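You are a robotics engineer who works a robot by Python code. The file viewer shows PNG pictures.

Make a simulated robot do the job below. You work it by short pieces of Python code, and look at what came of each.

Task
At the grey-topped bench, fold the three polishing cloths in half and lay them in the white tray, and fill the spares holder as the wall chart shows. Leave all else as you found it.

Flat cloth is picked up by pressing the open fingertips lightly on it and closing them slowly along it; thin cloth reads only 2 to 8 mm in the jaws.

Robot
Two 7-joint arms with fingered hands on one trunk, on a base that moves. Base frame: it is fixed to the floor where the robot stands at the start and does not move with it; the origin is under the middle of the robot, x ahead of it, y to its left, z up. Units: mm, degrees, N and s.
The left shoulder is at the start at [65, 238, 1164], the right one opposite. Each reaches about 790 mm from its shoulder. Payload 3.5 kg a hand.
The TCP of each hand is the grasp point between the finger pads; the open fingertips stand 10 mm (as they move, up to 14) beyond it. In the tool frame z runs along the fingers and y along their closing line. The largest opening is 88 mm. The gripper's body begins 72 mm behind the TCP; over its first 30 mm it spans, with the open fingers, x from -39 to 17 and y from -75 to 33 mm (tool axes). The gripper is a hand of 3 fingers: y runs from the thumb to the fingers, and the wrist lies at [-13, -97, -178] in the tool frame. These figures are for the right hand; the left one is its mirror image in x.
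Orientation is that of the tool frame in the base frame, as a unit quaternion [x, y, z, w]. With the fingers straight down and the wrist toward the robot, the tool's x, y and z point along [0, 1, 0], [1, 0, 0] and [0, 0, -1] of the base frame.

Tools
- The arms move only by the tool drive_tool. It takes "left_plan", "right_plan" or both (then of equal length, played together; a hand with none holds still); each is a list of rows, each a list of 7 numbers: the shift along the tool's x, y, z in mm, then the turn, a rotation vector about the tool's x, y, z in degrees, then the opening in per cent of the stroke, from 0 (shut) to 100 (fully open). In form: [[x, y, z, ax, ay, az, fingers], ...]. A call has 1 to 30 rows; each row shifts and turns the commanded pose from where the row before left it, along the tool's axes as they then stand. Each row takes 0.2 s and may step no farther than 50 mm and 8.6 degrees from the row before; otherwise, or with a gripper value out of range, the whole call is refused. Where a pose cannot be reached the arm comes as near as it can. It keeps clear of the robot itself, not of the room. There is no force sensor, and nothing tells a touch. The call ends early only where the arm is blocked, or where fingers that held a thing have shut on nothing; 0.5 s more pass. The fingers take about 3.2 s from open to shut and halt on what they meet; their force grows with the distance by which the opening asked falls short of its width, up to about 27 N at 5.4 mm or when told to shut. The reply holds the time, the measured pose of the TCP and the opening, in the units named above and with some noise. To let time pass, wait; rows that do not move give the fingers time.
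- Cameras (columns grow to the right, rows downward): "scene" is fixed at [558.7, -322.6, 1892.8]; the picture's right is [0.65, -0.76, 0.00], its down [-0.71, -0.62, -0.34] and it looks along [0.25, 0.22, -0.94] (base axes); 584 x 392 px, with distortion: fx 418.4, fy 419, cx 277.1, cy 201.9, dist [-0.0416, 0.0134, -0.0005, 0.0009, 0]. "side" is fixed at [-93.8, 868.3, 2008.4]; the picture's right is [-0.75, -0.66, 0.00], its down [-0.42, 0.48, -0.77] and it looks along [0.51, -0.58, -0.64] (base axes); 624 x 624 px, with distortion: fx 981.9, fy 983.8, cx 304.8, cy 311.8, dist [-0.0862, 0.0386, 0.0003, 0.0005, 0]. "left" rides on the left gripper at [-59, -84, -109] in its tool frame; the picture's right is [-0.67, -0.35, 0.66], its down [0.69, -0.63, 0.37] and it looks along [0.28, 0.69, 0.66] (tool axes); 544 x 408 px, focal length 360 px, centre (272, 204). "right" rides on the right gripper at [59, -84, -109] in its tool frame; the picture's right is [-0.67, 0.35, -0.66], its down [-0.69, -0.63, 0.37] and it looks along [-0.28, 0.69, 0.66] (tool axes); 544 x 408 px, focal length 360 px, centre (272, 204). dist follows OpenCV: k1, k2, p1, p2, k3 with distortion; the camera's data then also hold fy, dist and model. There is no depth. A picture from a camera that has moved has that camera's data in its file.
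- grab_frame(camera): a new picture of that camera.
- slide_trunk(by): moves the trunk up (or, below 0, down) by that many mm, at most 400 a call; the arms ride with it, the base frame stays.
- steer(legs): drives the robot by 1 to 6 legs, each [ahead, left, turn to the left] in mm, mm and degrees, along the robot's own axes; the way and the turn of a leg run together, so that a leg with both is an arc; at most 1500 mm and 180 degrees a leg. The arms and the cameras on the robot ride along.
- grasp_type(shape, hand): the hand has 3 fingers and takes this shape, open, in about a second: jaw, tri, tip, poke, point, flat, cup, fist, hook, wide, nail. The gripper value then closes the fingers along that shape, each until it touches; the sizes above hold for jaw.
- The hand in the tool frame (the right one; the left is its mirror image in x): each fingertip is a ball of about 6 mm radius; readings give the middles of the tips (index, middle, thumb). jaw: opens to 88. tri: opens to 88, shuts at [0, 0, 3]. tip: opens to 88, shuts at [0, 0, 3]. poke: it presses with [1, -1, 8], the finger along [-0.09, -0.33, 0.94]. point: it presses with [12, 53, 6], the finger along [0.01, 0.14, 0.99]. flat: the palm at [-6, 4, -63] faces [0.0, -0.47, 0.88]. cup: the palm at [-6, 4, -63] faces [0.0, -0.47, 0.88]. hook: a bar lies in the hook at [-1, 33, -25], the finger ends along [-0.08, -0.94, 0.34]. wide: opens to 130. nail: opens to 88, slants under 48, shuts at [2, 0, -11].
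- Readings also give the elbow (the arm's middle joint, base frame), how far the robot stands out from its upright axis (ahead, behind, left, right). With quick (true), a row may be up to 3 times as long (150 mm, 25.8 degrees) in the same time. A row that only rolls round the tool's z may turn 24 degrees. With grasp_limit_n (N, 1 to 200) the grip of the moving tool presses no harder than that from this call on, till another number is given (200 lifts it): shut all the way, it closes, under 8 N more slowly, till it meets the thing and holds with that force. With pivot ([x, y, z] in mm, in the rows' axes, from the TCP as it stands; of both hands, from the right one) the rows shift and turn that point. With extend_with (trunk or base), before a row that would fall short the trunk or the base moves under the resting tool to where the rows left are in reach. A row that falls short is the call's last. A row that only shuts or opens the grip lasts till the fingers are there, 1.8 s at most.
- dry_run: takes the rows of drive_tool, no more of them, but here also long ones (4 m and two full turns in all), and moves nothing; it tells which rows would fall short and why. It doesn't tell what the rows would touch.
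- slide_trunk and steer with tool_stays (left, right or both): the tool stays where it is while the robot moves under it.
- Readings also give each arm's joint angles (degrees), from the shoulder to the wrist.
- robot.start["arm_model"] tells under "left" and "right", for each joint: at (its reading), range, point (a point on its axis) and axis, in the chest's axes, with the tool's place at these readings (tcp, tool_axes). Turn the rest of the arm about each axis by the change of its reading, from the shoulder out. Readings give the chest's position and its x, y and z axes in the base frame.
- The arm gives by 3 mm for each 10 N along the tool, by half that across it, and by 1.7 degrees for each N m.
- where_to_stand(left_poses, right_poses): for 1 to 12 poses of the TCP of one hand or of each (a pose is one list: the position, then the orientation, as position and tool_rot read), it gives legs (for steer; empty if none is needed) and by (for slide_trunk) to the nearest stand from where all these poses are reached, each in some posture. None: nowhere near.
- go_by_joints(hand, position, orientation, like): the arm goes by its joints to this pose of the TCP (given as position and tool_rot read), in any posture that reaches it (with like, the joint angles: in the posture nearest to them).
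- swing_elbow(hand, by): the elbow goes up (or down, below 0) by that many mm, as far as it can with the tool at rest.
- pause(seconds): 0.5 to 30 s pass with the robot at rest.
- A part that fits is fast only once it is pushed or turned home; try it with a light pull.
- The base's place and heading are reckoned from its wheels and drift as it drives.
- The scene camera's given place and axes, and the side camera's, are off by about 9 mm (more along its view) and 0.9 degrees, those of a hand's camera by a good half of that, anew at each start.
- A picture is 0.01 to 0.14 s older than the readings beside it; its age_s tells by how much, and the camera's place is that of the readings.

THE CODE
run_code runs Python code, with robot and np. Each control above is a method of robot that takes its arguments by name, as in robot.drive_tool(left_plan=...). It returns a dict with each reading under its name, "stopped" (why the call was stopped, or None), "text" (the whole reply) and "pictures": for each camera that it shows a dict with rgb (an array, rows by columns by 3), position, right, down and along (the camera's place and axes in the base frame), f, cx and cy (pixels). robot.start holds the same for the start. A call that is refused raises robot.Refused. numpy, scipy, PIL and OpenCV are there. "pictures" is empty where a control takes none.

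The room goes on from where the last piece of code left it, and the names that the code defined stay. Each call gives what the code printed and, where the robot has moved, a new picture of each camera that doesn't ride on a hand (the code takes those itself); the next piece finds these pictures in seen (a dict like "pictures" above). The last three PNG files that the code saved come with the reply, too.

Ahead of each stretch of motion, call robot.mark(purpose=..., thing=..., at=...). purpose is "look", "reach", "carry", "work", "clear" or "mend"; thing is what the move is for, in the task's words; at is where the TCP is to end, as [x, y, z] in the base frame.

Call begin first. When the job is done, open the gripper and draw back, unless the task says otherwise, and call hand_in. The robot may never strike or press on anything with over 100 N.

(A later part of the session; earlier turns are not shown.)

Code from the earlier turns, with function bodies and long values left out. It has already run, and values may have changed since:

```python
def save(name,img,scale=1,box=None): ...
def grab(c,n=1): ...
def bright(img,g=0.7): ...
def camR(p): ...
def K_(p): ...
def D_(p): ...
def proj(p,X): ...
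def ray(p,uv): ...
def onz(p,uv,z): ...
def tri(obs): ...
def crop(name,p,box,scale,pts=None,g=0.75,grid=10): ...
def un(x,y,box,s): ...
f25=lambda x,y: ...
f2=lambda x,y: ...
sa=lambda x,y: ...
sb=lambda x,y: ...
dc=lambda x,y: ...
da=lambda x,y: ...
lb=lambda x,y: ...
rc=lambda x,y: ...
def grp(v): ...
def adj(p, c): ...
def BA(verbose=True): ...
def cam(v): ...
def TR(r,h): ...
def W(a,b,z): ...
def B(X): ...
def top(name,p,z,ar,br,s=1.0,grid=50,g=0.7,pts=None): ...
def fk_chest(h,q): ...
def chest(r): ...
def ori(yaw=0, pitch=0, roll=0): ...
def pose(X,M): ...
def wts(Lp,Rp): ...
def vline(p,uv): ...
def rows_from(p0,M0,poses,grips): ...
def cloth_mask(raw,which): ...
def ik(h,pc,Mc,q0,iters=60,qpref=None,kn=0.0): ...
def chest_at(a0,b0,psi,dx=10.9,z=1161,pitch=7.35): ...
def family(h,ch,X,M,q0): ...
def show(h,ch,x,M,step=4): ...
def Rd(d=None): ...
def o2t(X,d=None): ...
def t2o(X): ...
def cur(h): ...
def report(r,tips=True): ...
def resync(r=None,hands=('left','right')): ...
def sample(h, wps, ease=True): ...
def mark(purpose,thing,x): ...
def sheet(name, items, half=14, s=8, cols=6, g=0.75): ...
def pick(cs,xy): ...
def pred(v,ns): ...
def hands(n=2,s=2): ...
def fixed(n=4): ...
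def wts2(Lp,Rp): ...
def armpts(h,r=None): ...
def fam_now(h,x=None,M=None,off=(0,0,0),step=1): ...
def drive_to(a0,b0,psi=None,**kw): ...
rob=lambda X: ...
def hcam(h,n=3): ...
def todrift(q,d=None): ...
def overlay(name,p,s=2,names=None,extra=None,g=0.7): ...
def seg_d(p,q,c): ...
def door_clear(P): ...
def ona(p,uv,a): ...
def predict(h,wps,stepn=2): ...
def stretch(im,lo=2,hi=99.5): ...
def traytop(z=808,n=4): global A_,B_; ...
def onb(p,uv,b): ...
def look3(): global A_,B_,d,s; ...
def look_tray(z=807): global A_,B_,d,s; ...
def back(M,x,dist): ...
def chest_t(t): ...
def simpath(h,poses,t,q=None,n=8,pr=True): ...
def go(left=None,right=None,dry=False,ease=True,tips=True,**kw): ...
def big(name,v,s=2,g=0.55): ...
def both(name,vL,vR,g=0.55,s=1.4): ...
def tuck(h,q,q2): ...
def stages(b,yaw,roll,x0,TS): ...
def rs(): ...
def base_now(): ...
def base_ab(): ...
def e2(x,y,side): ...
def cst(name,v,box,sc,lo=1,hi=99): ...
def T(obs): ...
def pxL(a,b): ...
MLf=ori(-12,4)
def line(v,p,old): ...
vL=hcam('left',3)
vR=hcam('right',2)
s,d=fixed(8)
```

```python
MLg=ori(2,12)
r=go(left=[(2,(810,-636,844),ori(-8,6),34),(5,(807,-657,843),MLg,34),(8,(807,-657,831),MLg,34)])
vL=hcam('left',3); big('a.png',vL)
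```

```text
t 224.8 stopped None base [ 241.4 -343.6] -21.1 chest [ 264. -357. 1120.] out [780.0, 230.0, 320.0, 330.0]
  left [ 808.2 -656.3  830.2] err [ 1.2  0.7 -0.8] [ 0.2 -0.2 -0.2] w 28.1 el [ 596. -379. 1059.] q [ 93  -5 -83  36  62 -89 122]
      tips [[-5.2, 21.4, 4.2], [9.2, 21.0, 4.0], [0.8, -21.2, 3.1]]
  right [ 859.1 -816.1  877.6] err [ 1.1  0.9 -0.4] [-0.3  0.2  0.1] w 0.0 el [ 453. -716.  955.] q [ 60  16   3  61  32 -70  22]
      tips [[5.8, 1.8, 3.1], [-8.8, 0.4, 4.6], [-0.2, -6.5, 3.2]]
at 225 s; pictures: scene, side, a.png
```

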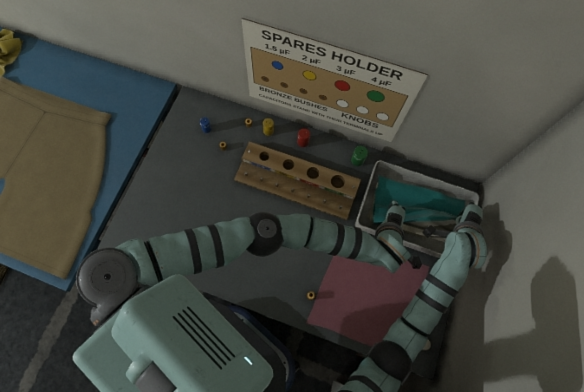

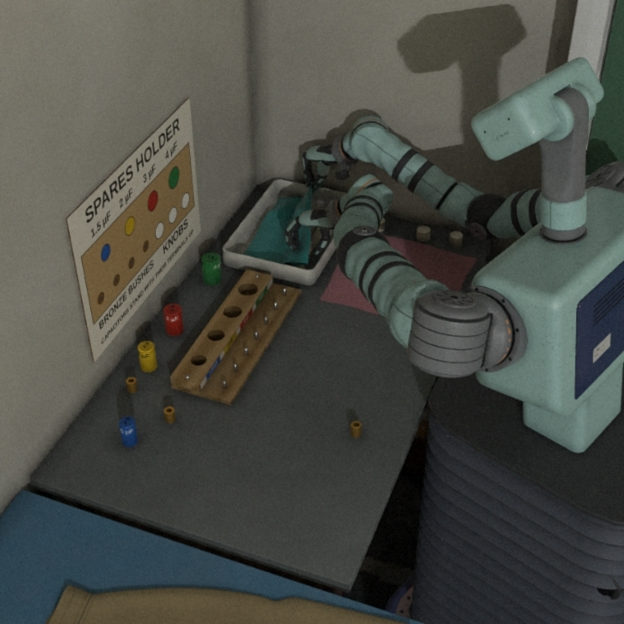

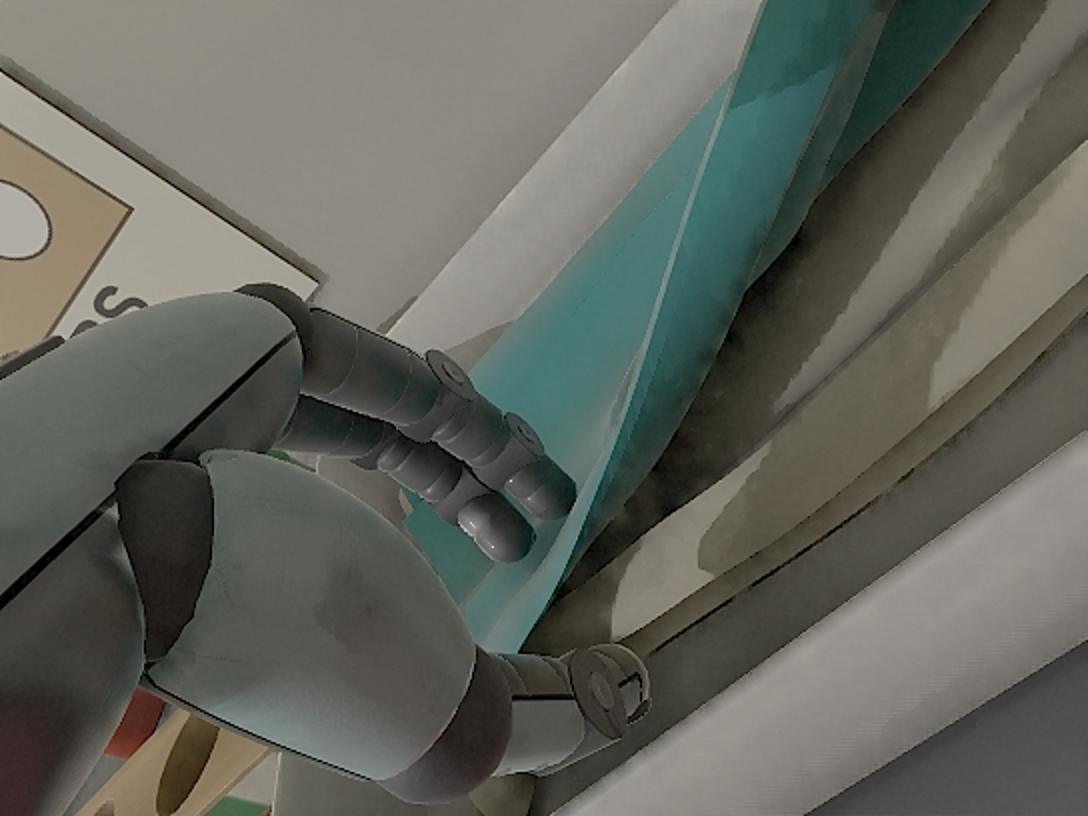

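```python
for p in [(530,590),(575,530),(610,450)]:
    print('crest',p,[B(onz(vL,f2(*p),z))[:2].round(0).tolist() for z in (822,828,834,840)])
for p in [(570,595),(640,535)]:
    print('beige',p,[B(onz(vL,f2(*p),z))[:2].round(0).tolist() for z in (812,818,824)])
r=go(left=[(3,(811,-657,832),ori(2,9),18),(4,None,None,0)])
r=go(left=[(4,(820,-652,850),ori(-4,12),0)])
vL=hcam('left',3); big('a.png',vL)
```

```text
crest (530, 590) [[817.0, -642.0], [811.0, -647.0], [804.0, -652.0], [797.0, -657.0]]
crest (575, 530) [[822.0, -658.0], [815.0, -662.0], [808.0, -666.0], [801.0, -670.0]]
crest (610, 450) [[835.0, -674.0], [827.0, -677.0], [819.0, -680.0], [812.0, -682.0]]
beige (570, 595) [[818.0, -645.0], [812.0, -650.0], [806.0, -654.0]]
beige (640, 535) [[818.0, -668.0], [812.0, -671.0], [806.0, -674.0]]
t 227.4 stopped None base [ 241.4 -343.6] -21.1 chest [ 264. -357. 1120.] out [770.0, 230.0, 320.0, 330.0]
  left [ 812.6 -656.5  831.8] err [ 1.6  0.5 -0.2] [ 0.1 -0.4 -0. ] w 0.0 el [ 593. -381. 1062.] q [ 93  -5 -81  32  64 -87 118]
      tips [[-5.6, 5.1, 3.7], [8.8, 1.8, 2.9], [-1.8, -5.9, 4.0]]
  right [ 859.1 -815.8  877.5] err [ 1.1  1.2 -0.5] [-0.3  0.2  0.1] w 0.0 el [ 453. -716.  955.] q [ 60  16   3  61  32 -70  22]
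      tips [[5.8, 1.8, 3.1], [-8.8, 0.4, 4.6], [-0.2, -6.5, 3.2]]
t 228.5 stopped None base [ 241.4 -343.6] -21.1 chest [ 264. -357. 1120.] out [780.0, 230.0, 310.0, 330.0]
  left [ 821.4 -650.7  849.3] err [ 1.4  1.3 -0.7] [ 0.2  0.2 -0.1] w 0.0 el [ 623. -354. 1071.] q [ 93   3 -82  46  62 -87 118]
      tips [[-5.3, 5.1, 4.4], [9.5, 1.5, 2.6], [-1.8, -5.9, 4.0]]
  right [ 859.1 -815.9  877.6] err [ 1.1  1.1 -0.4] [-0.3  0.2  0.1] w 0.0 el [ 453. -716.  955.] q [ 60  16   3  62  32 -70  22]
      tips [[5.8, 1.8, 3.1], [-8.8, 0.4, 4.6], [-0.2, -6.5, 3.2]]
at 229 s; pictures: scene, side, a.png
```

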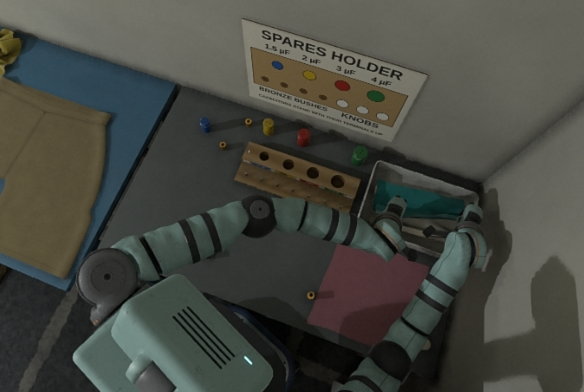

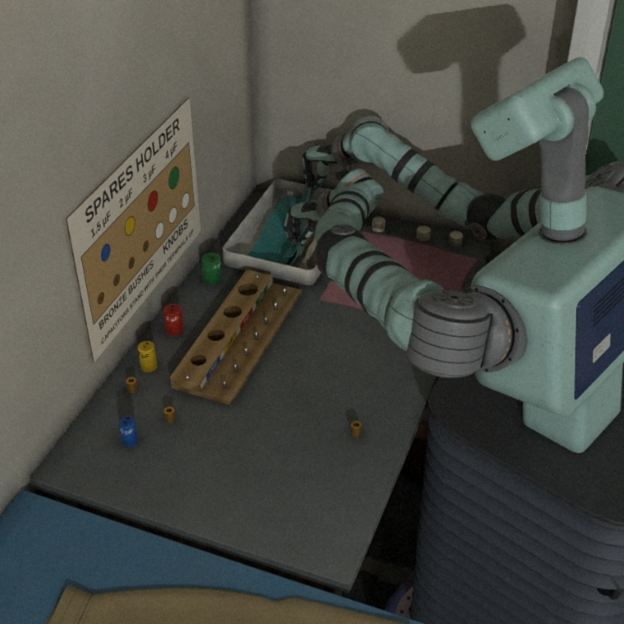

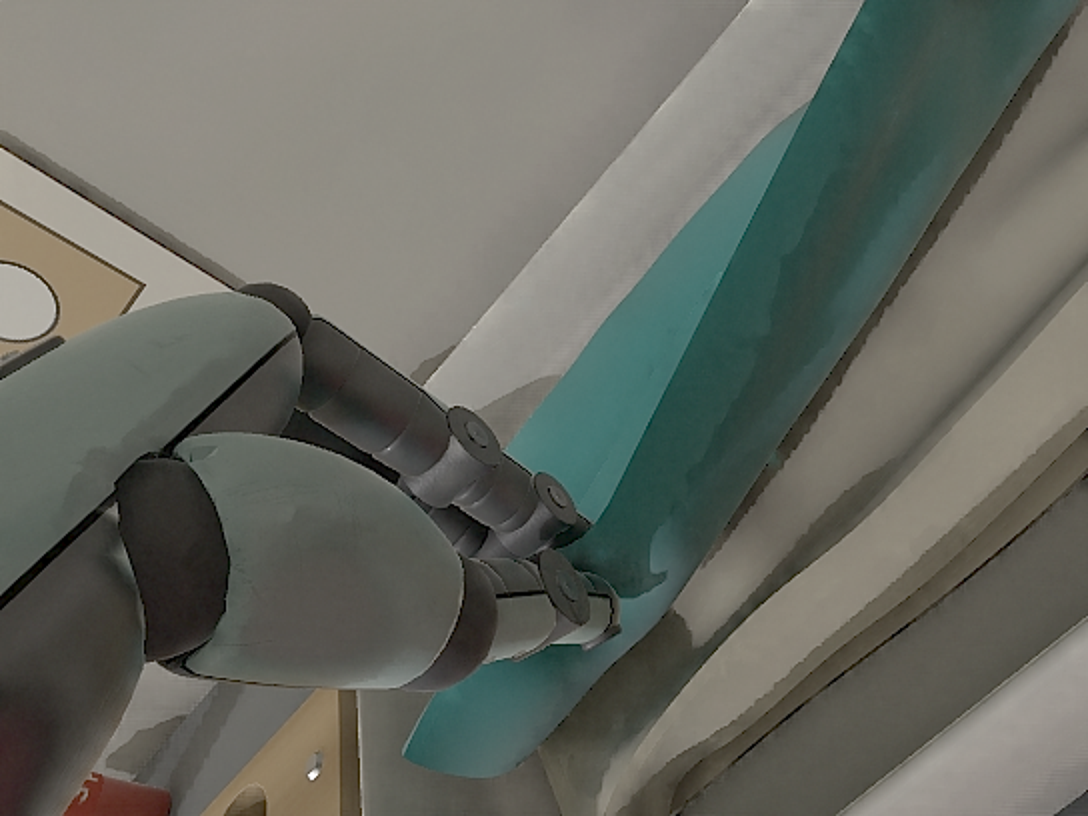

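```python
bl,br=-643,-815
MLt=ori(-17,27); MRt=ori(-15,27)
wl=[(4,(853,-645,878),ori(-10,16),0),(10,(900,bl,922),MLt,0)]
wr=[(4,(864,-816,882),ori(-16,16),0),(10,(904,br,922),MRt,0)]
predict('right',wr,5); predict('left',wl,5)
rr=go(left=wl,right=wr,dry=True)
if rr['text'].startswith('every'):
    r=go(left=wl,right=wr)
    print(door_clear(armpts('right')))
    vL=hcam('left',2); vR=hcam('right',2); both('e.png',vL,vR)
    s,d=fixed(8)
    cst('c.png',s,(360,160,480,240),8); cst('d.png',d,(220,190,310,275),10)
```

```text
right 5 e 0.0 [ 61.  16.   2.  61.  30. -66.  21.] el [ 455. -717.  955.] wr [ 723. -786. 1031.] 79.0
   right 10 e 0.0 [ 64.  16.   1.  57.  27. -53.  18.] el [ 466. -717.  970.] wr [ 737. -782. 1040.] 83.0
   left 5 e 0.0 [ 95.  10. -84.  52.  57. -79. 111.] el [ 650. -329. 1090.] wr [ 719. -602. 1029.] 
   left 10 e 0.0 [ 97.  15. -87.  55.  46. -70. 110.] el [ 663. -312. 1103.] wr [ 741. -580. 1039.] 
left max step 14.4 2.9
right max step 13.2 2.6
every row is in reach
t 231.0 stopped None base [ 241.4 -343.6] -21.1 chest [ 265. -357. 1119.] out [810.0, 230.0, 300.0, 320.0]
  left [ 901.8 -641.7  922.6] err [1.8 1.3 0.6] [ 0.1 -0.1  0.4] w 0.0 el [ 662. -311. 1105.] q [ 97  15 -87  54  47 -70 111]
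      tips [[-5.3, 5.1, 4.4], [8.6, 2.1, 2.9], [-0.4, -4.5, 4.3]]
  right [ 905.  -813.3  922. ] err [1.  1.7 0. ] [-0.2  0.   0. ] w 0.0 el [ 465. -715.  971.] q [ 64  16   1  57  27 -53  18]
      tips [[6.6, 1.5, 3.2], [-8.8, 0.4, 4.6], [-0.2, -6.5, 3.2]]
84.0
at 232 s; pictures: scene, side, e.png, c.png, d.png
```

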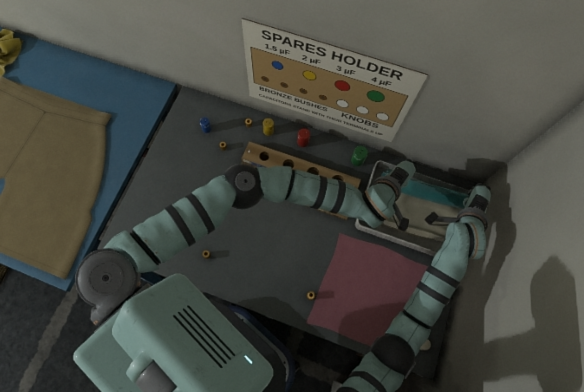

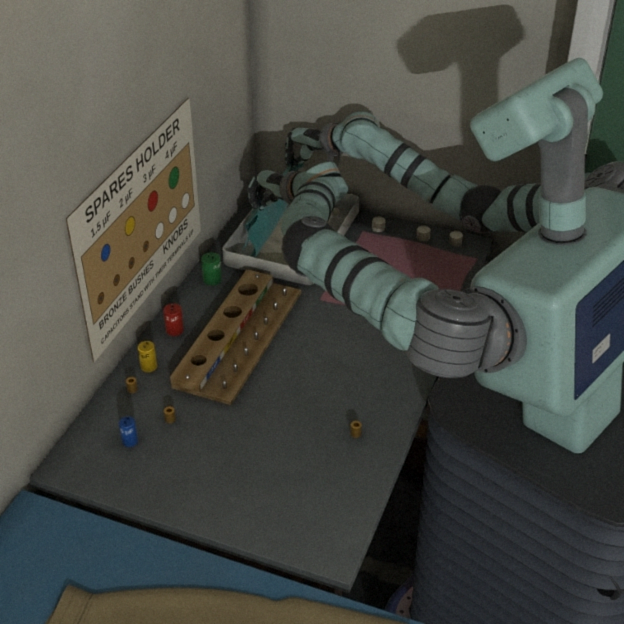

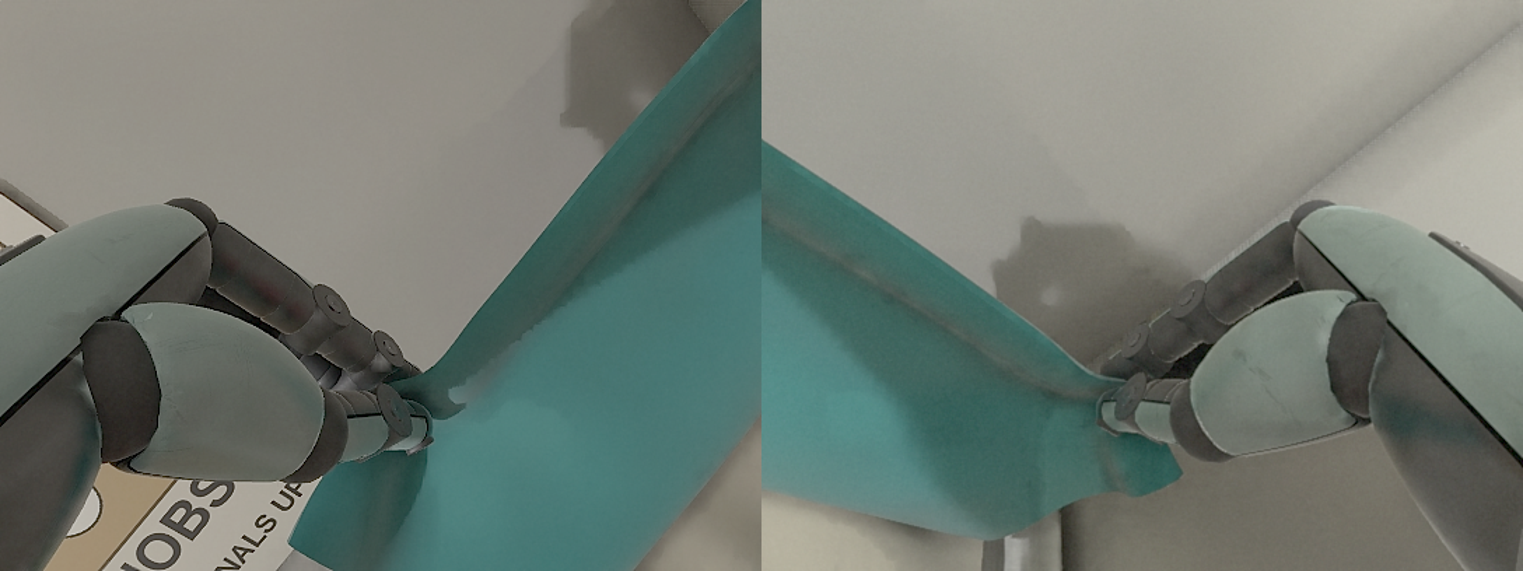

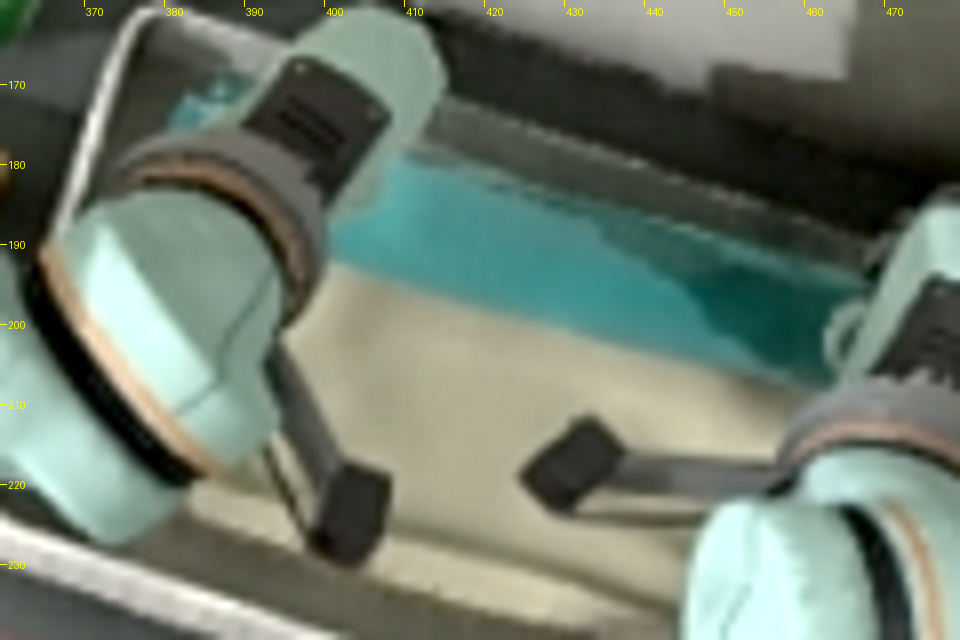

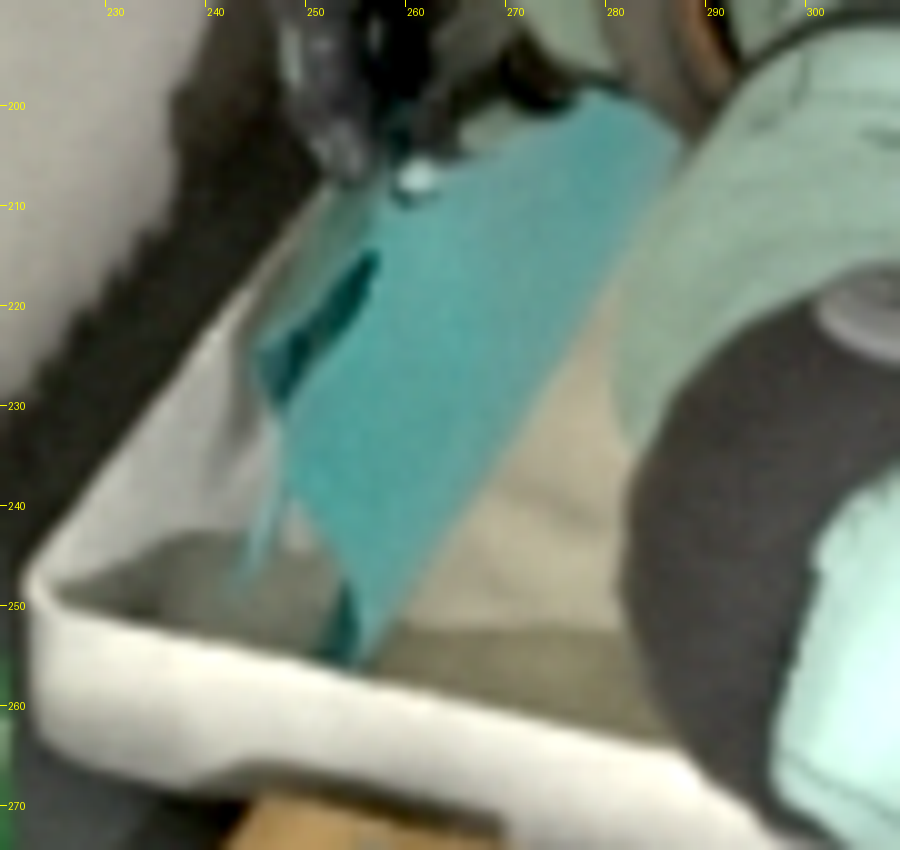

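```python
for nm,p in (('short corner',(243,249)),('short mid',(247,237)),('long dark',(251,255.5)),('bend',(256,255)),('flap',(245,225))):
    print(nm,[onb(d,p,b).round(0).tolist() for b in (-595,-605,-615)])
for p in ((405,193),(425,198.5),(455,206)): print('scene bend',[B(onz(s,p,z)).round(0).tolist() for z in (820,830)])
```

```text
short corner [[915.0, -595.0, 839.0], [919.0, -605.0, 830.0], [924.0, -615.0, 822.0]]
short mid [[905.0, -595.0, 871.0], [909.0, -605.0, 863.0], [914.0, -615.0, 855.0]]
long dark [[898.0, -595.0, 827.0], [902.0, -605.0, 819.0], [907.0, -615.0, 810.0]]
bend [[886.0, -595.0, 831.0], [891.0, -605.0, 823.0], [896.0, -615.0, 815.0]]
flap [[908.0, -595.0, 899.0], [912.0, -605.0, 891.0], [917.0, -615.0, 883.0]]
scene bend [[894.0, -678.0, 820.0], [890.0, -677.0, 830.0]]
scene bend [[898.0, -733.0, 820.0], [893.0, -731.0, 830.0]]
scene bend [[906.0, -815.0, 820.0], [901.0, -812.0, 830.0]]
at 232 s; pictures: none, as the robot has not moved
```

```python
ML2=ori(-16,12); MR2=ori(-15,12)
wl=[(3,(909,bl,915),MLt,0),(6,(908,bl,898),MLt,0),(14,(851,bl,840),ML2,0)]
wr=[(3,(922,br,916),MRt,0),(6,(919,br,901),MRt,0),(14,(855,br,840),MR2,0)]
predict('right',wr,3)
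rr=go(left=wl,right=wr,dry=True)
if rr['text'].startswith('every'):
    r=go(left=wl,right=wr)
    print(door_clear(armpts('right')))
    vL=hcam('left',3); vR=hcam('right',3); both('e.png',vL,vR)
    s,d=fixed(8)
    top('c.png',s,815,(740,980),(-890,-550),3,20,0.55); cst('d.png',d,(220,190,310,275),10)
```

```text
right 3 e 0.0 [ 68.  16.  -0.  48.  26. -47.  16.] el [ 480. -713.  990.] wr [ 755. -782. 1034.] 90.0
   right 6 e 0.0 [ 67.  16.  -1.  48.  25. -45.  16.] el [ 476. -713.  982.] wr [ 752. -782. 1019.] 89.0
   right 9 e 0.0 [ 63.  16.   0.  52.  27. -52.  17.] el [ 465. -714.  966.] wr [ 740. -785. 1007.] 84.0
   right 12 e 0.0 [ 60.  16.   1.  57.  31. -63.  19.] el [ 453. -716.  951.] wr [ 727. -790. 1000.] 79.0
   right 14 e 0.0 [ 59.  16.   2.  57.  32. -66.  19.] el [ 451. -717.  948.] wr [ 723. -792.  998.] 78.0
left max step 14.1 2.8
right max step 15.3 2.8
every row is in reach
t 235.1 stopped None base [ 241.4 -343.6] -21.1 chest [ 264. -356. 1120.] out [770.0, 230.0, 310.0, 330.0]
  left [ 852.2 -641.9  839.7] err [ 1.2  1.1 -0.3] [-0.1 -0.1 -0.1] w 0.0 el [ 647. -324. 1071.] q [ 92  10 -85  50  57 -71 104]
      tips [[-5.3, 5.1, 4.4], [9.0, 2.7, 4.3], [-0.4, -4.5, 4.3]]
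  right [ 856.4 -813.6  839.7] err [ 1.4  1.4 -0.3] [-0.2  0.1  0. ] w 0.0 el [ 449. -715.  949.] q [ 59  16   2  57  32 -66  19]
      tips [[6.6, 1.5, 3.2], [-8.8, 0.4, 4.6], [-0.2, -6.5, 3.2]]
78.0
at 235 s; pictures: scene, side, e.png, c.png, d.png
```

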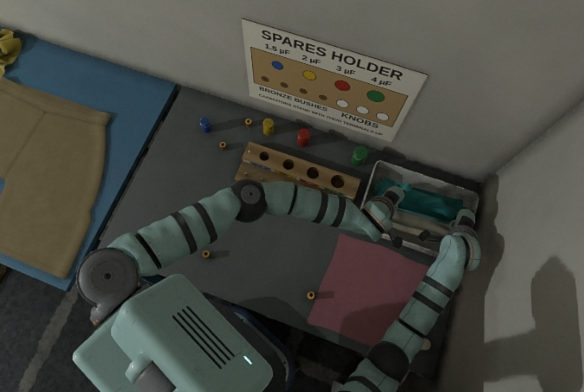

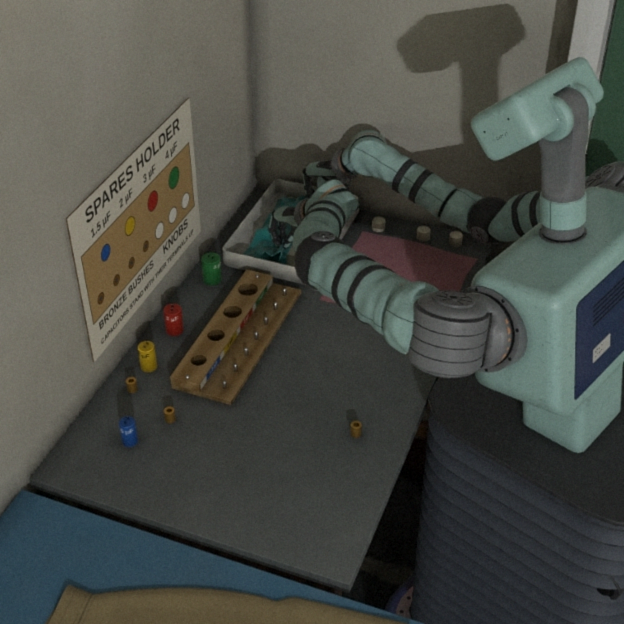

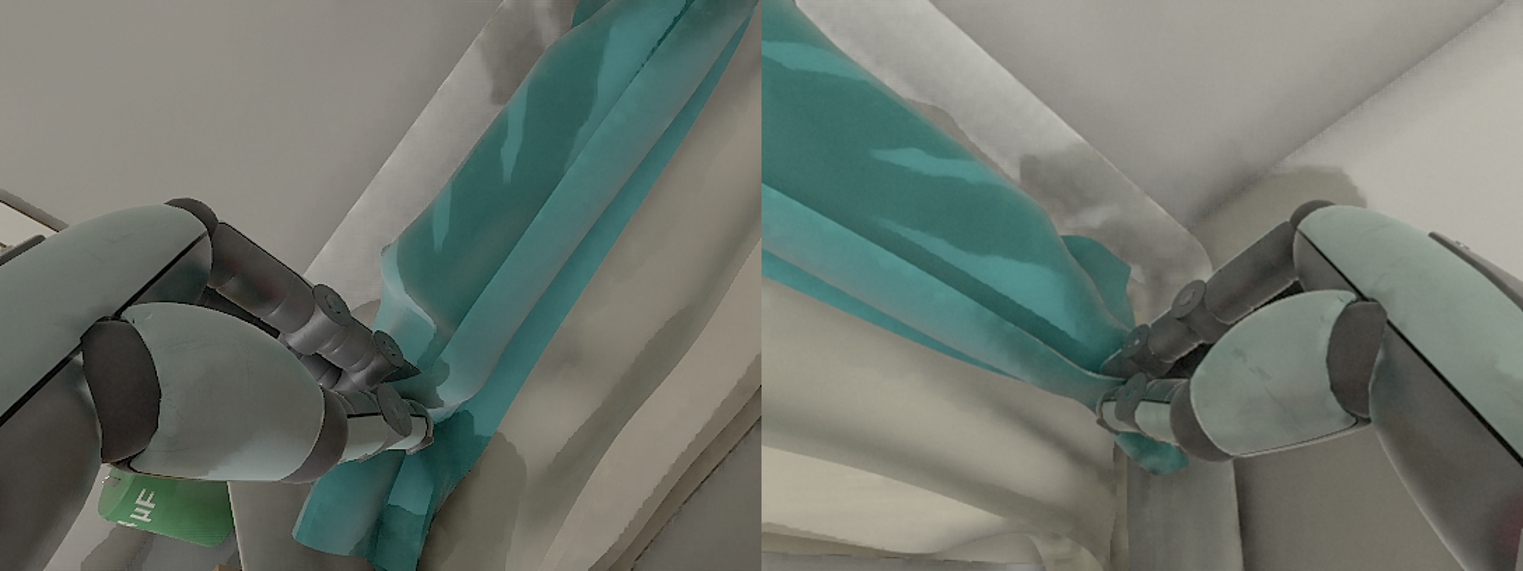

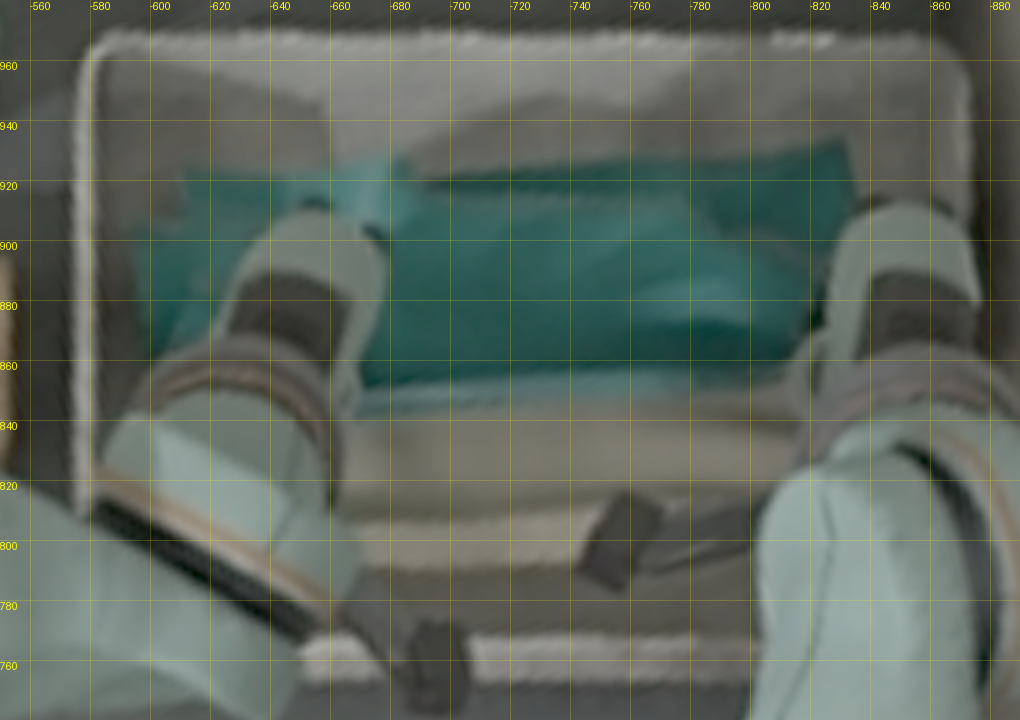

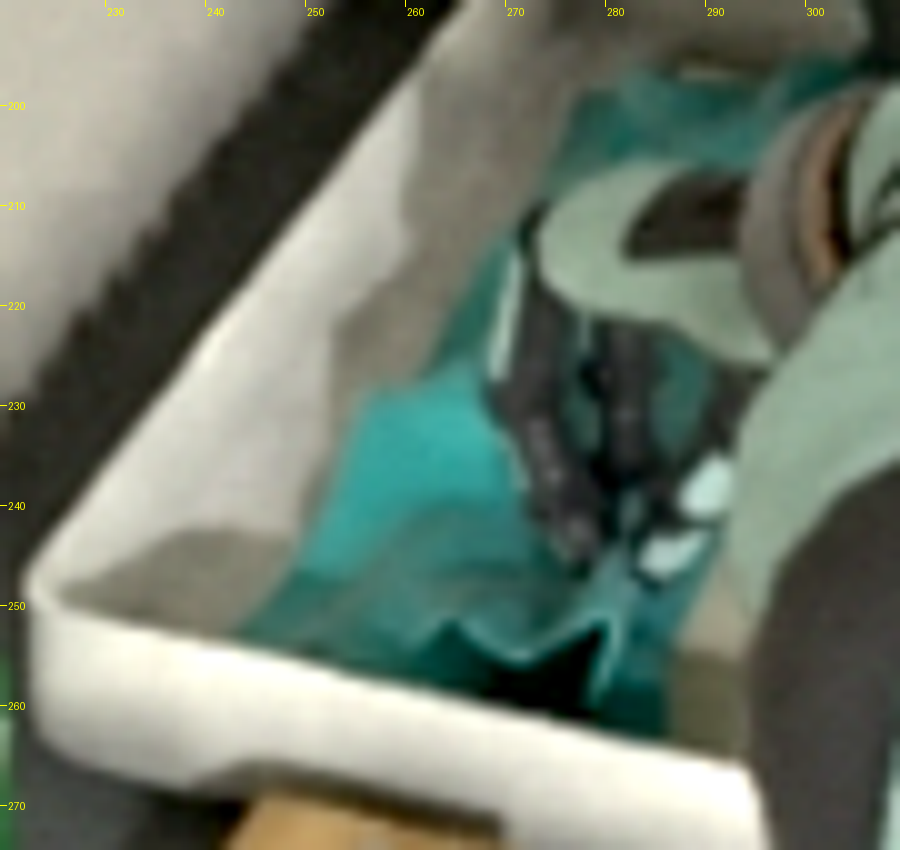

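```python
ML2=ori(-16,8); MR2=ori(-15,8)
wl=[(4,(834,bl+2,838),ML2,0)]
wr=[(4,(841,br,838),MR2,0)]
predict('right',wr,4)
r=go(left=wl,right=wr)
print(door_clear(armpts('right')))
vL=hcam('left',3); vR=hcam('right',3); both('e.png',vL,vR)
s,d=fixed(8)
top('c.png',s,815,(740,980),(-890,-550),3,20,0.55); cst('d.png',d,(220,190,310,275),10)
```

```text
right 4 e 0.0 [ 59.  16.   3.  59.  34. -73.  21.] el [ 448. -717.  948.] wr [ 719. -795. 1004.] 76.0
t 236.3 stopped None base [ 241.4 -343.6] -21.1 chest [ 264. -357. 1120.] out [760.0, 230.0, 310.0, 330.0]
  left [ 834.8 -640.2  838.1] err [0.8 0.8 0.1] [ 0.1 -0.1  0. ] w 0.0 el [ 648. -322. 1072.] q [ 92  10 -83  52  62 -74 103]
      tips [[-5.3, 5.1, 4.4], [9.0, 2.7, 4.3], [-1.1, -5.5, 3.9]]
  right [ 842.4 -813.7  837.5] err [ 1.4  1.3 -0.5] [0.1 0.  0.2] w 0.0 el [ 447. -715.  948.] q [ 59  16   3  59  34 -72  21]
      tips [[6.6, 1.5, 3.2], [-8.8, 0.4, 4.6], [-0.2, -6.5, 3.2]]
77.0
at 236 s; pictures: scene, side, e.png, c.png, d.png
```

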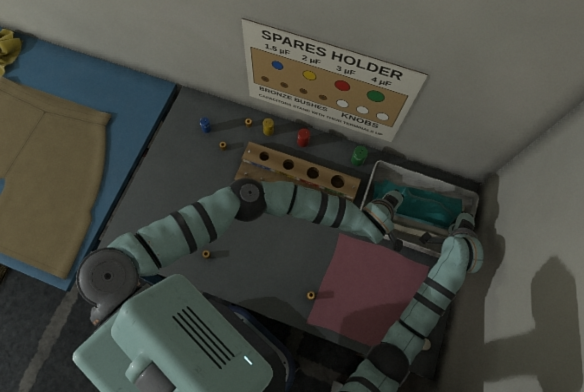

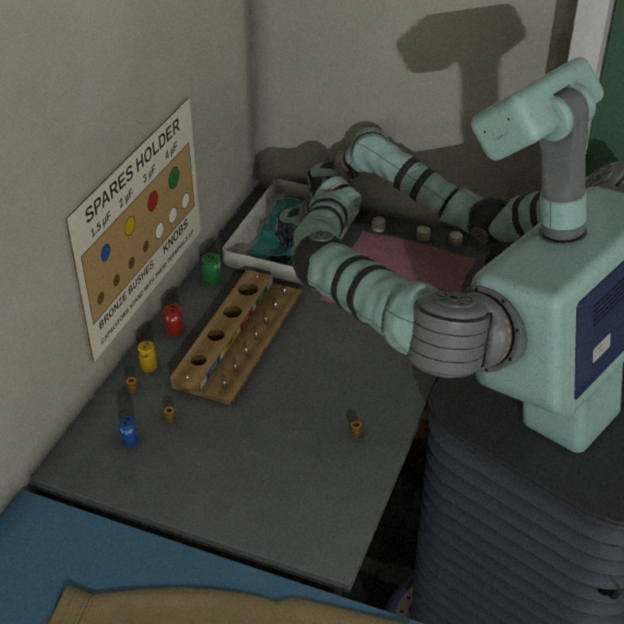

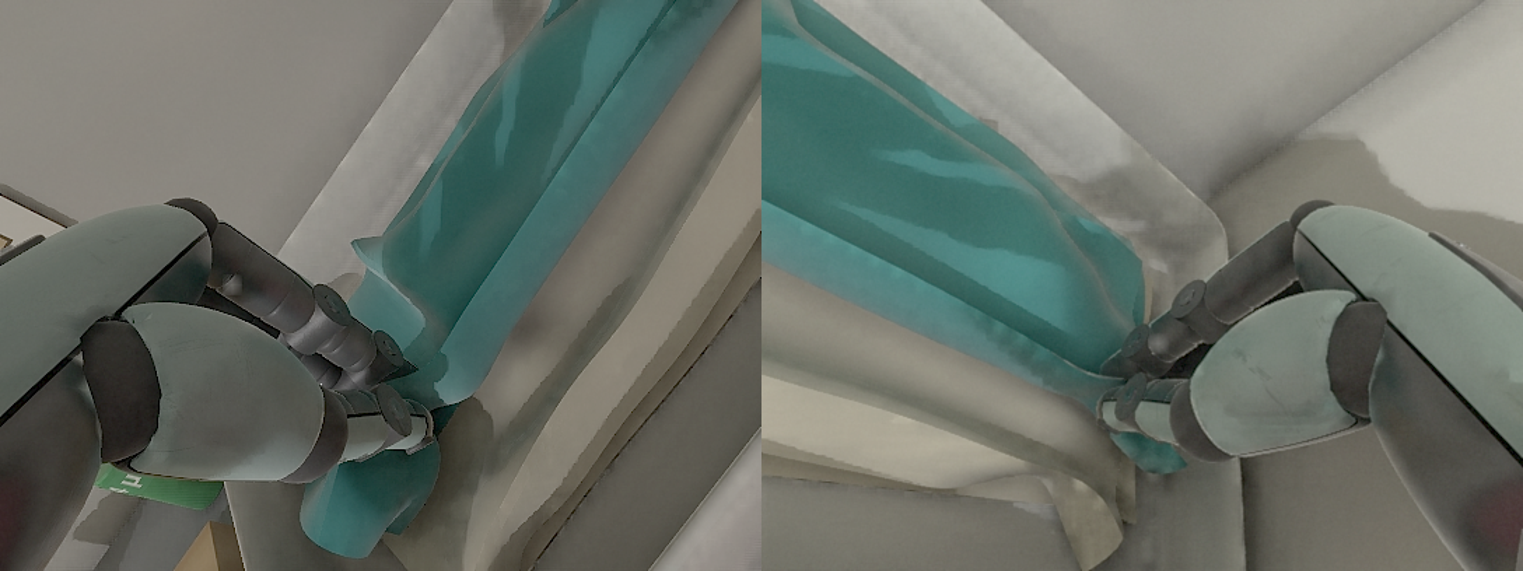

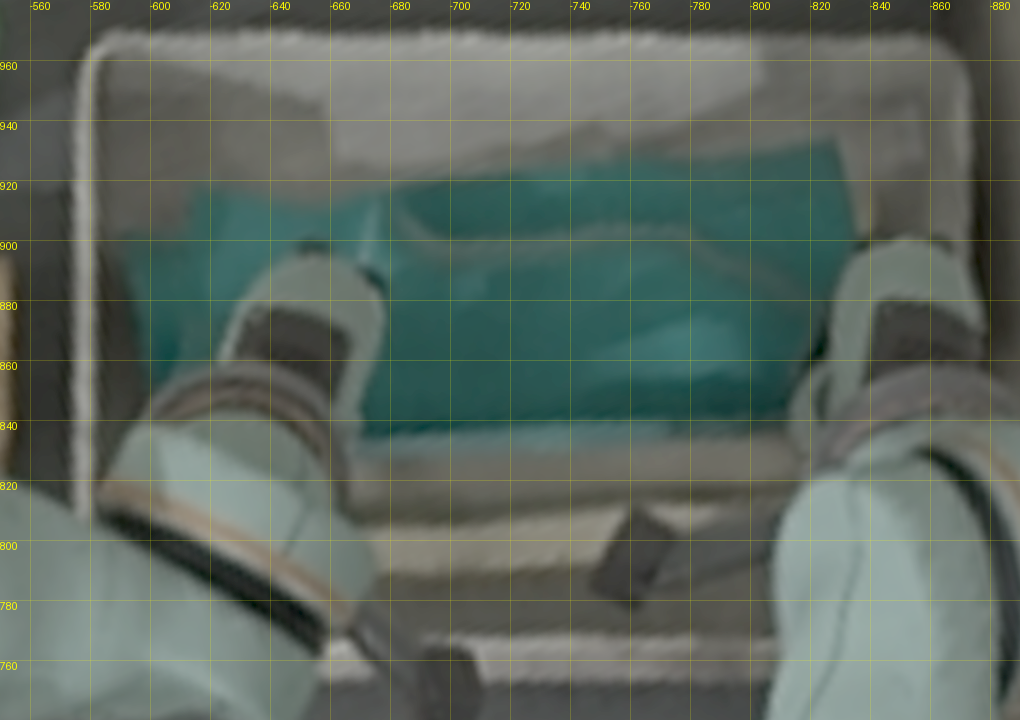

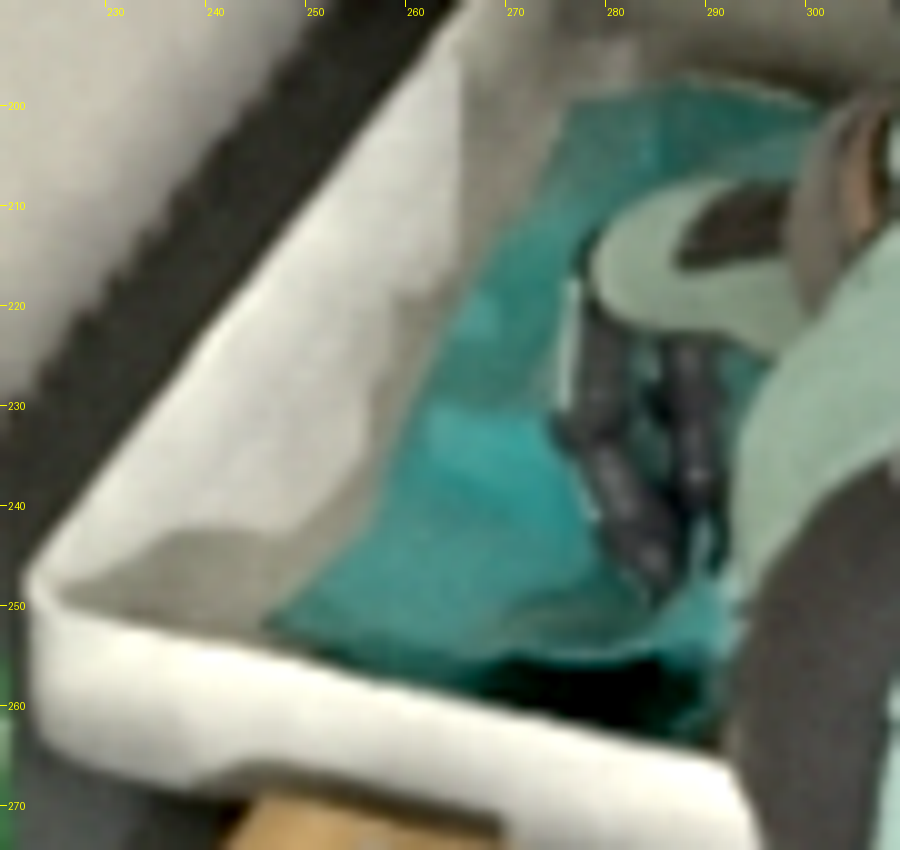

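```python
wl=[(7,(893,bl,905),MLt,0),(11,(895,bl,975),MLt,0)]
wr=[(7,(897,br,905),MRt,0),(11,(897,br,975),MRt,0)]
predict('right',wr,3)
r=go(left=wl,right=wr)
print(door_clear(armpts('right')))
vL=hcam('left',3); vR=hcam('right',3); both('e.png',vL,vR)
s,d=fixed(8)
cst('c.png',s,(350,140,500,260),7); cst('d.png',d,(215,130,345,290),7)
```

```text
right 3 e 0.0 [ 59.  16.   2.  59.  31. -64.  19.] el [ 449. -716.  948.] wr [ 721. -789. 1003.] 77.0
   right 6 e 0.0 [ 61.  16.   0.  58.  26. -51.  17.] el [ 455. -716.  955.] wr [ 728. -783. 1012.] 80.0
   right 9 e 0.0 [ 64.  17.   2.  62.  28. -59.  20.] el [ 465. -719.  971.] wr [ 729. -782. 1063.] 81.0
   right 11 e 0.0 [ 66.  17.   3.  63.  30. -63.  21.] el [ 471. -721.  983.] wr [ 729. -782. 1091.] 82.0
t 239.0 stopped None base [ 241.4 -343.6] -21.1 chest [ 265. -356. 1119.] out [800.0, 230.0, 300.0, 320.0]
  left [ 896.4 -641.1  975.3] err [1.4 1.9 0.3] [ 0.1  0.1 -0. ] w 0.0 el [ 667. -302. 1136.] q [102  19 -85  60  53 -75 108]
      tips [[-5.3, 5.1, 4.4], [9.0, 1.7, 2.9], [-1.1, -5.5, 3.9]]
  right [ 898.3 -813.2  974.7] err [ 1.3  1.8 -0.3] [0.1 0.2 0.1] w 0.0 el [ 471. -719.  984.] q [ 66  17   3  62  30 -63  21]
      tips [[6.6, 1.5, 3.2], [-8.8, 0.4, 4.6], [0.0, -7.3, 2.9]]
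83.0
at 241 s; pictures: scene, side, e.png, c.png, d.png
```

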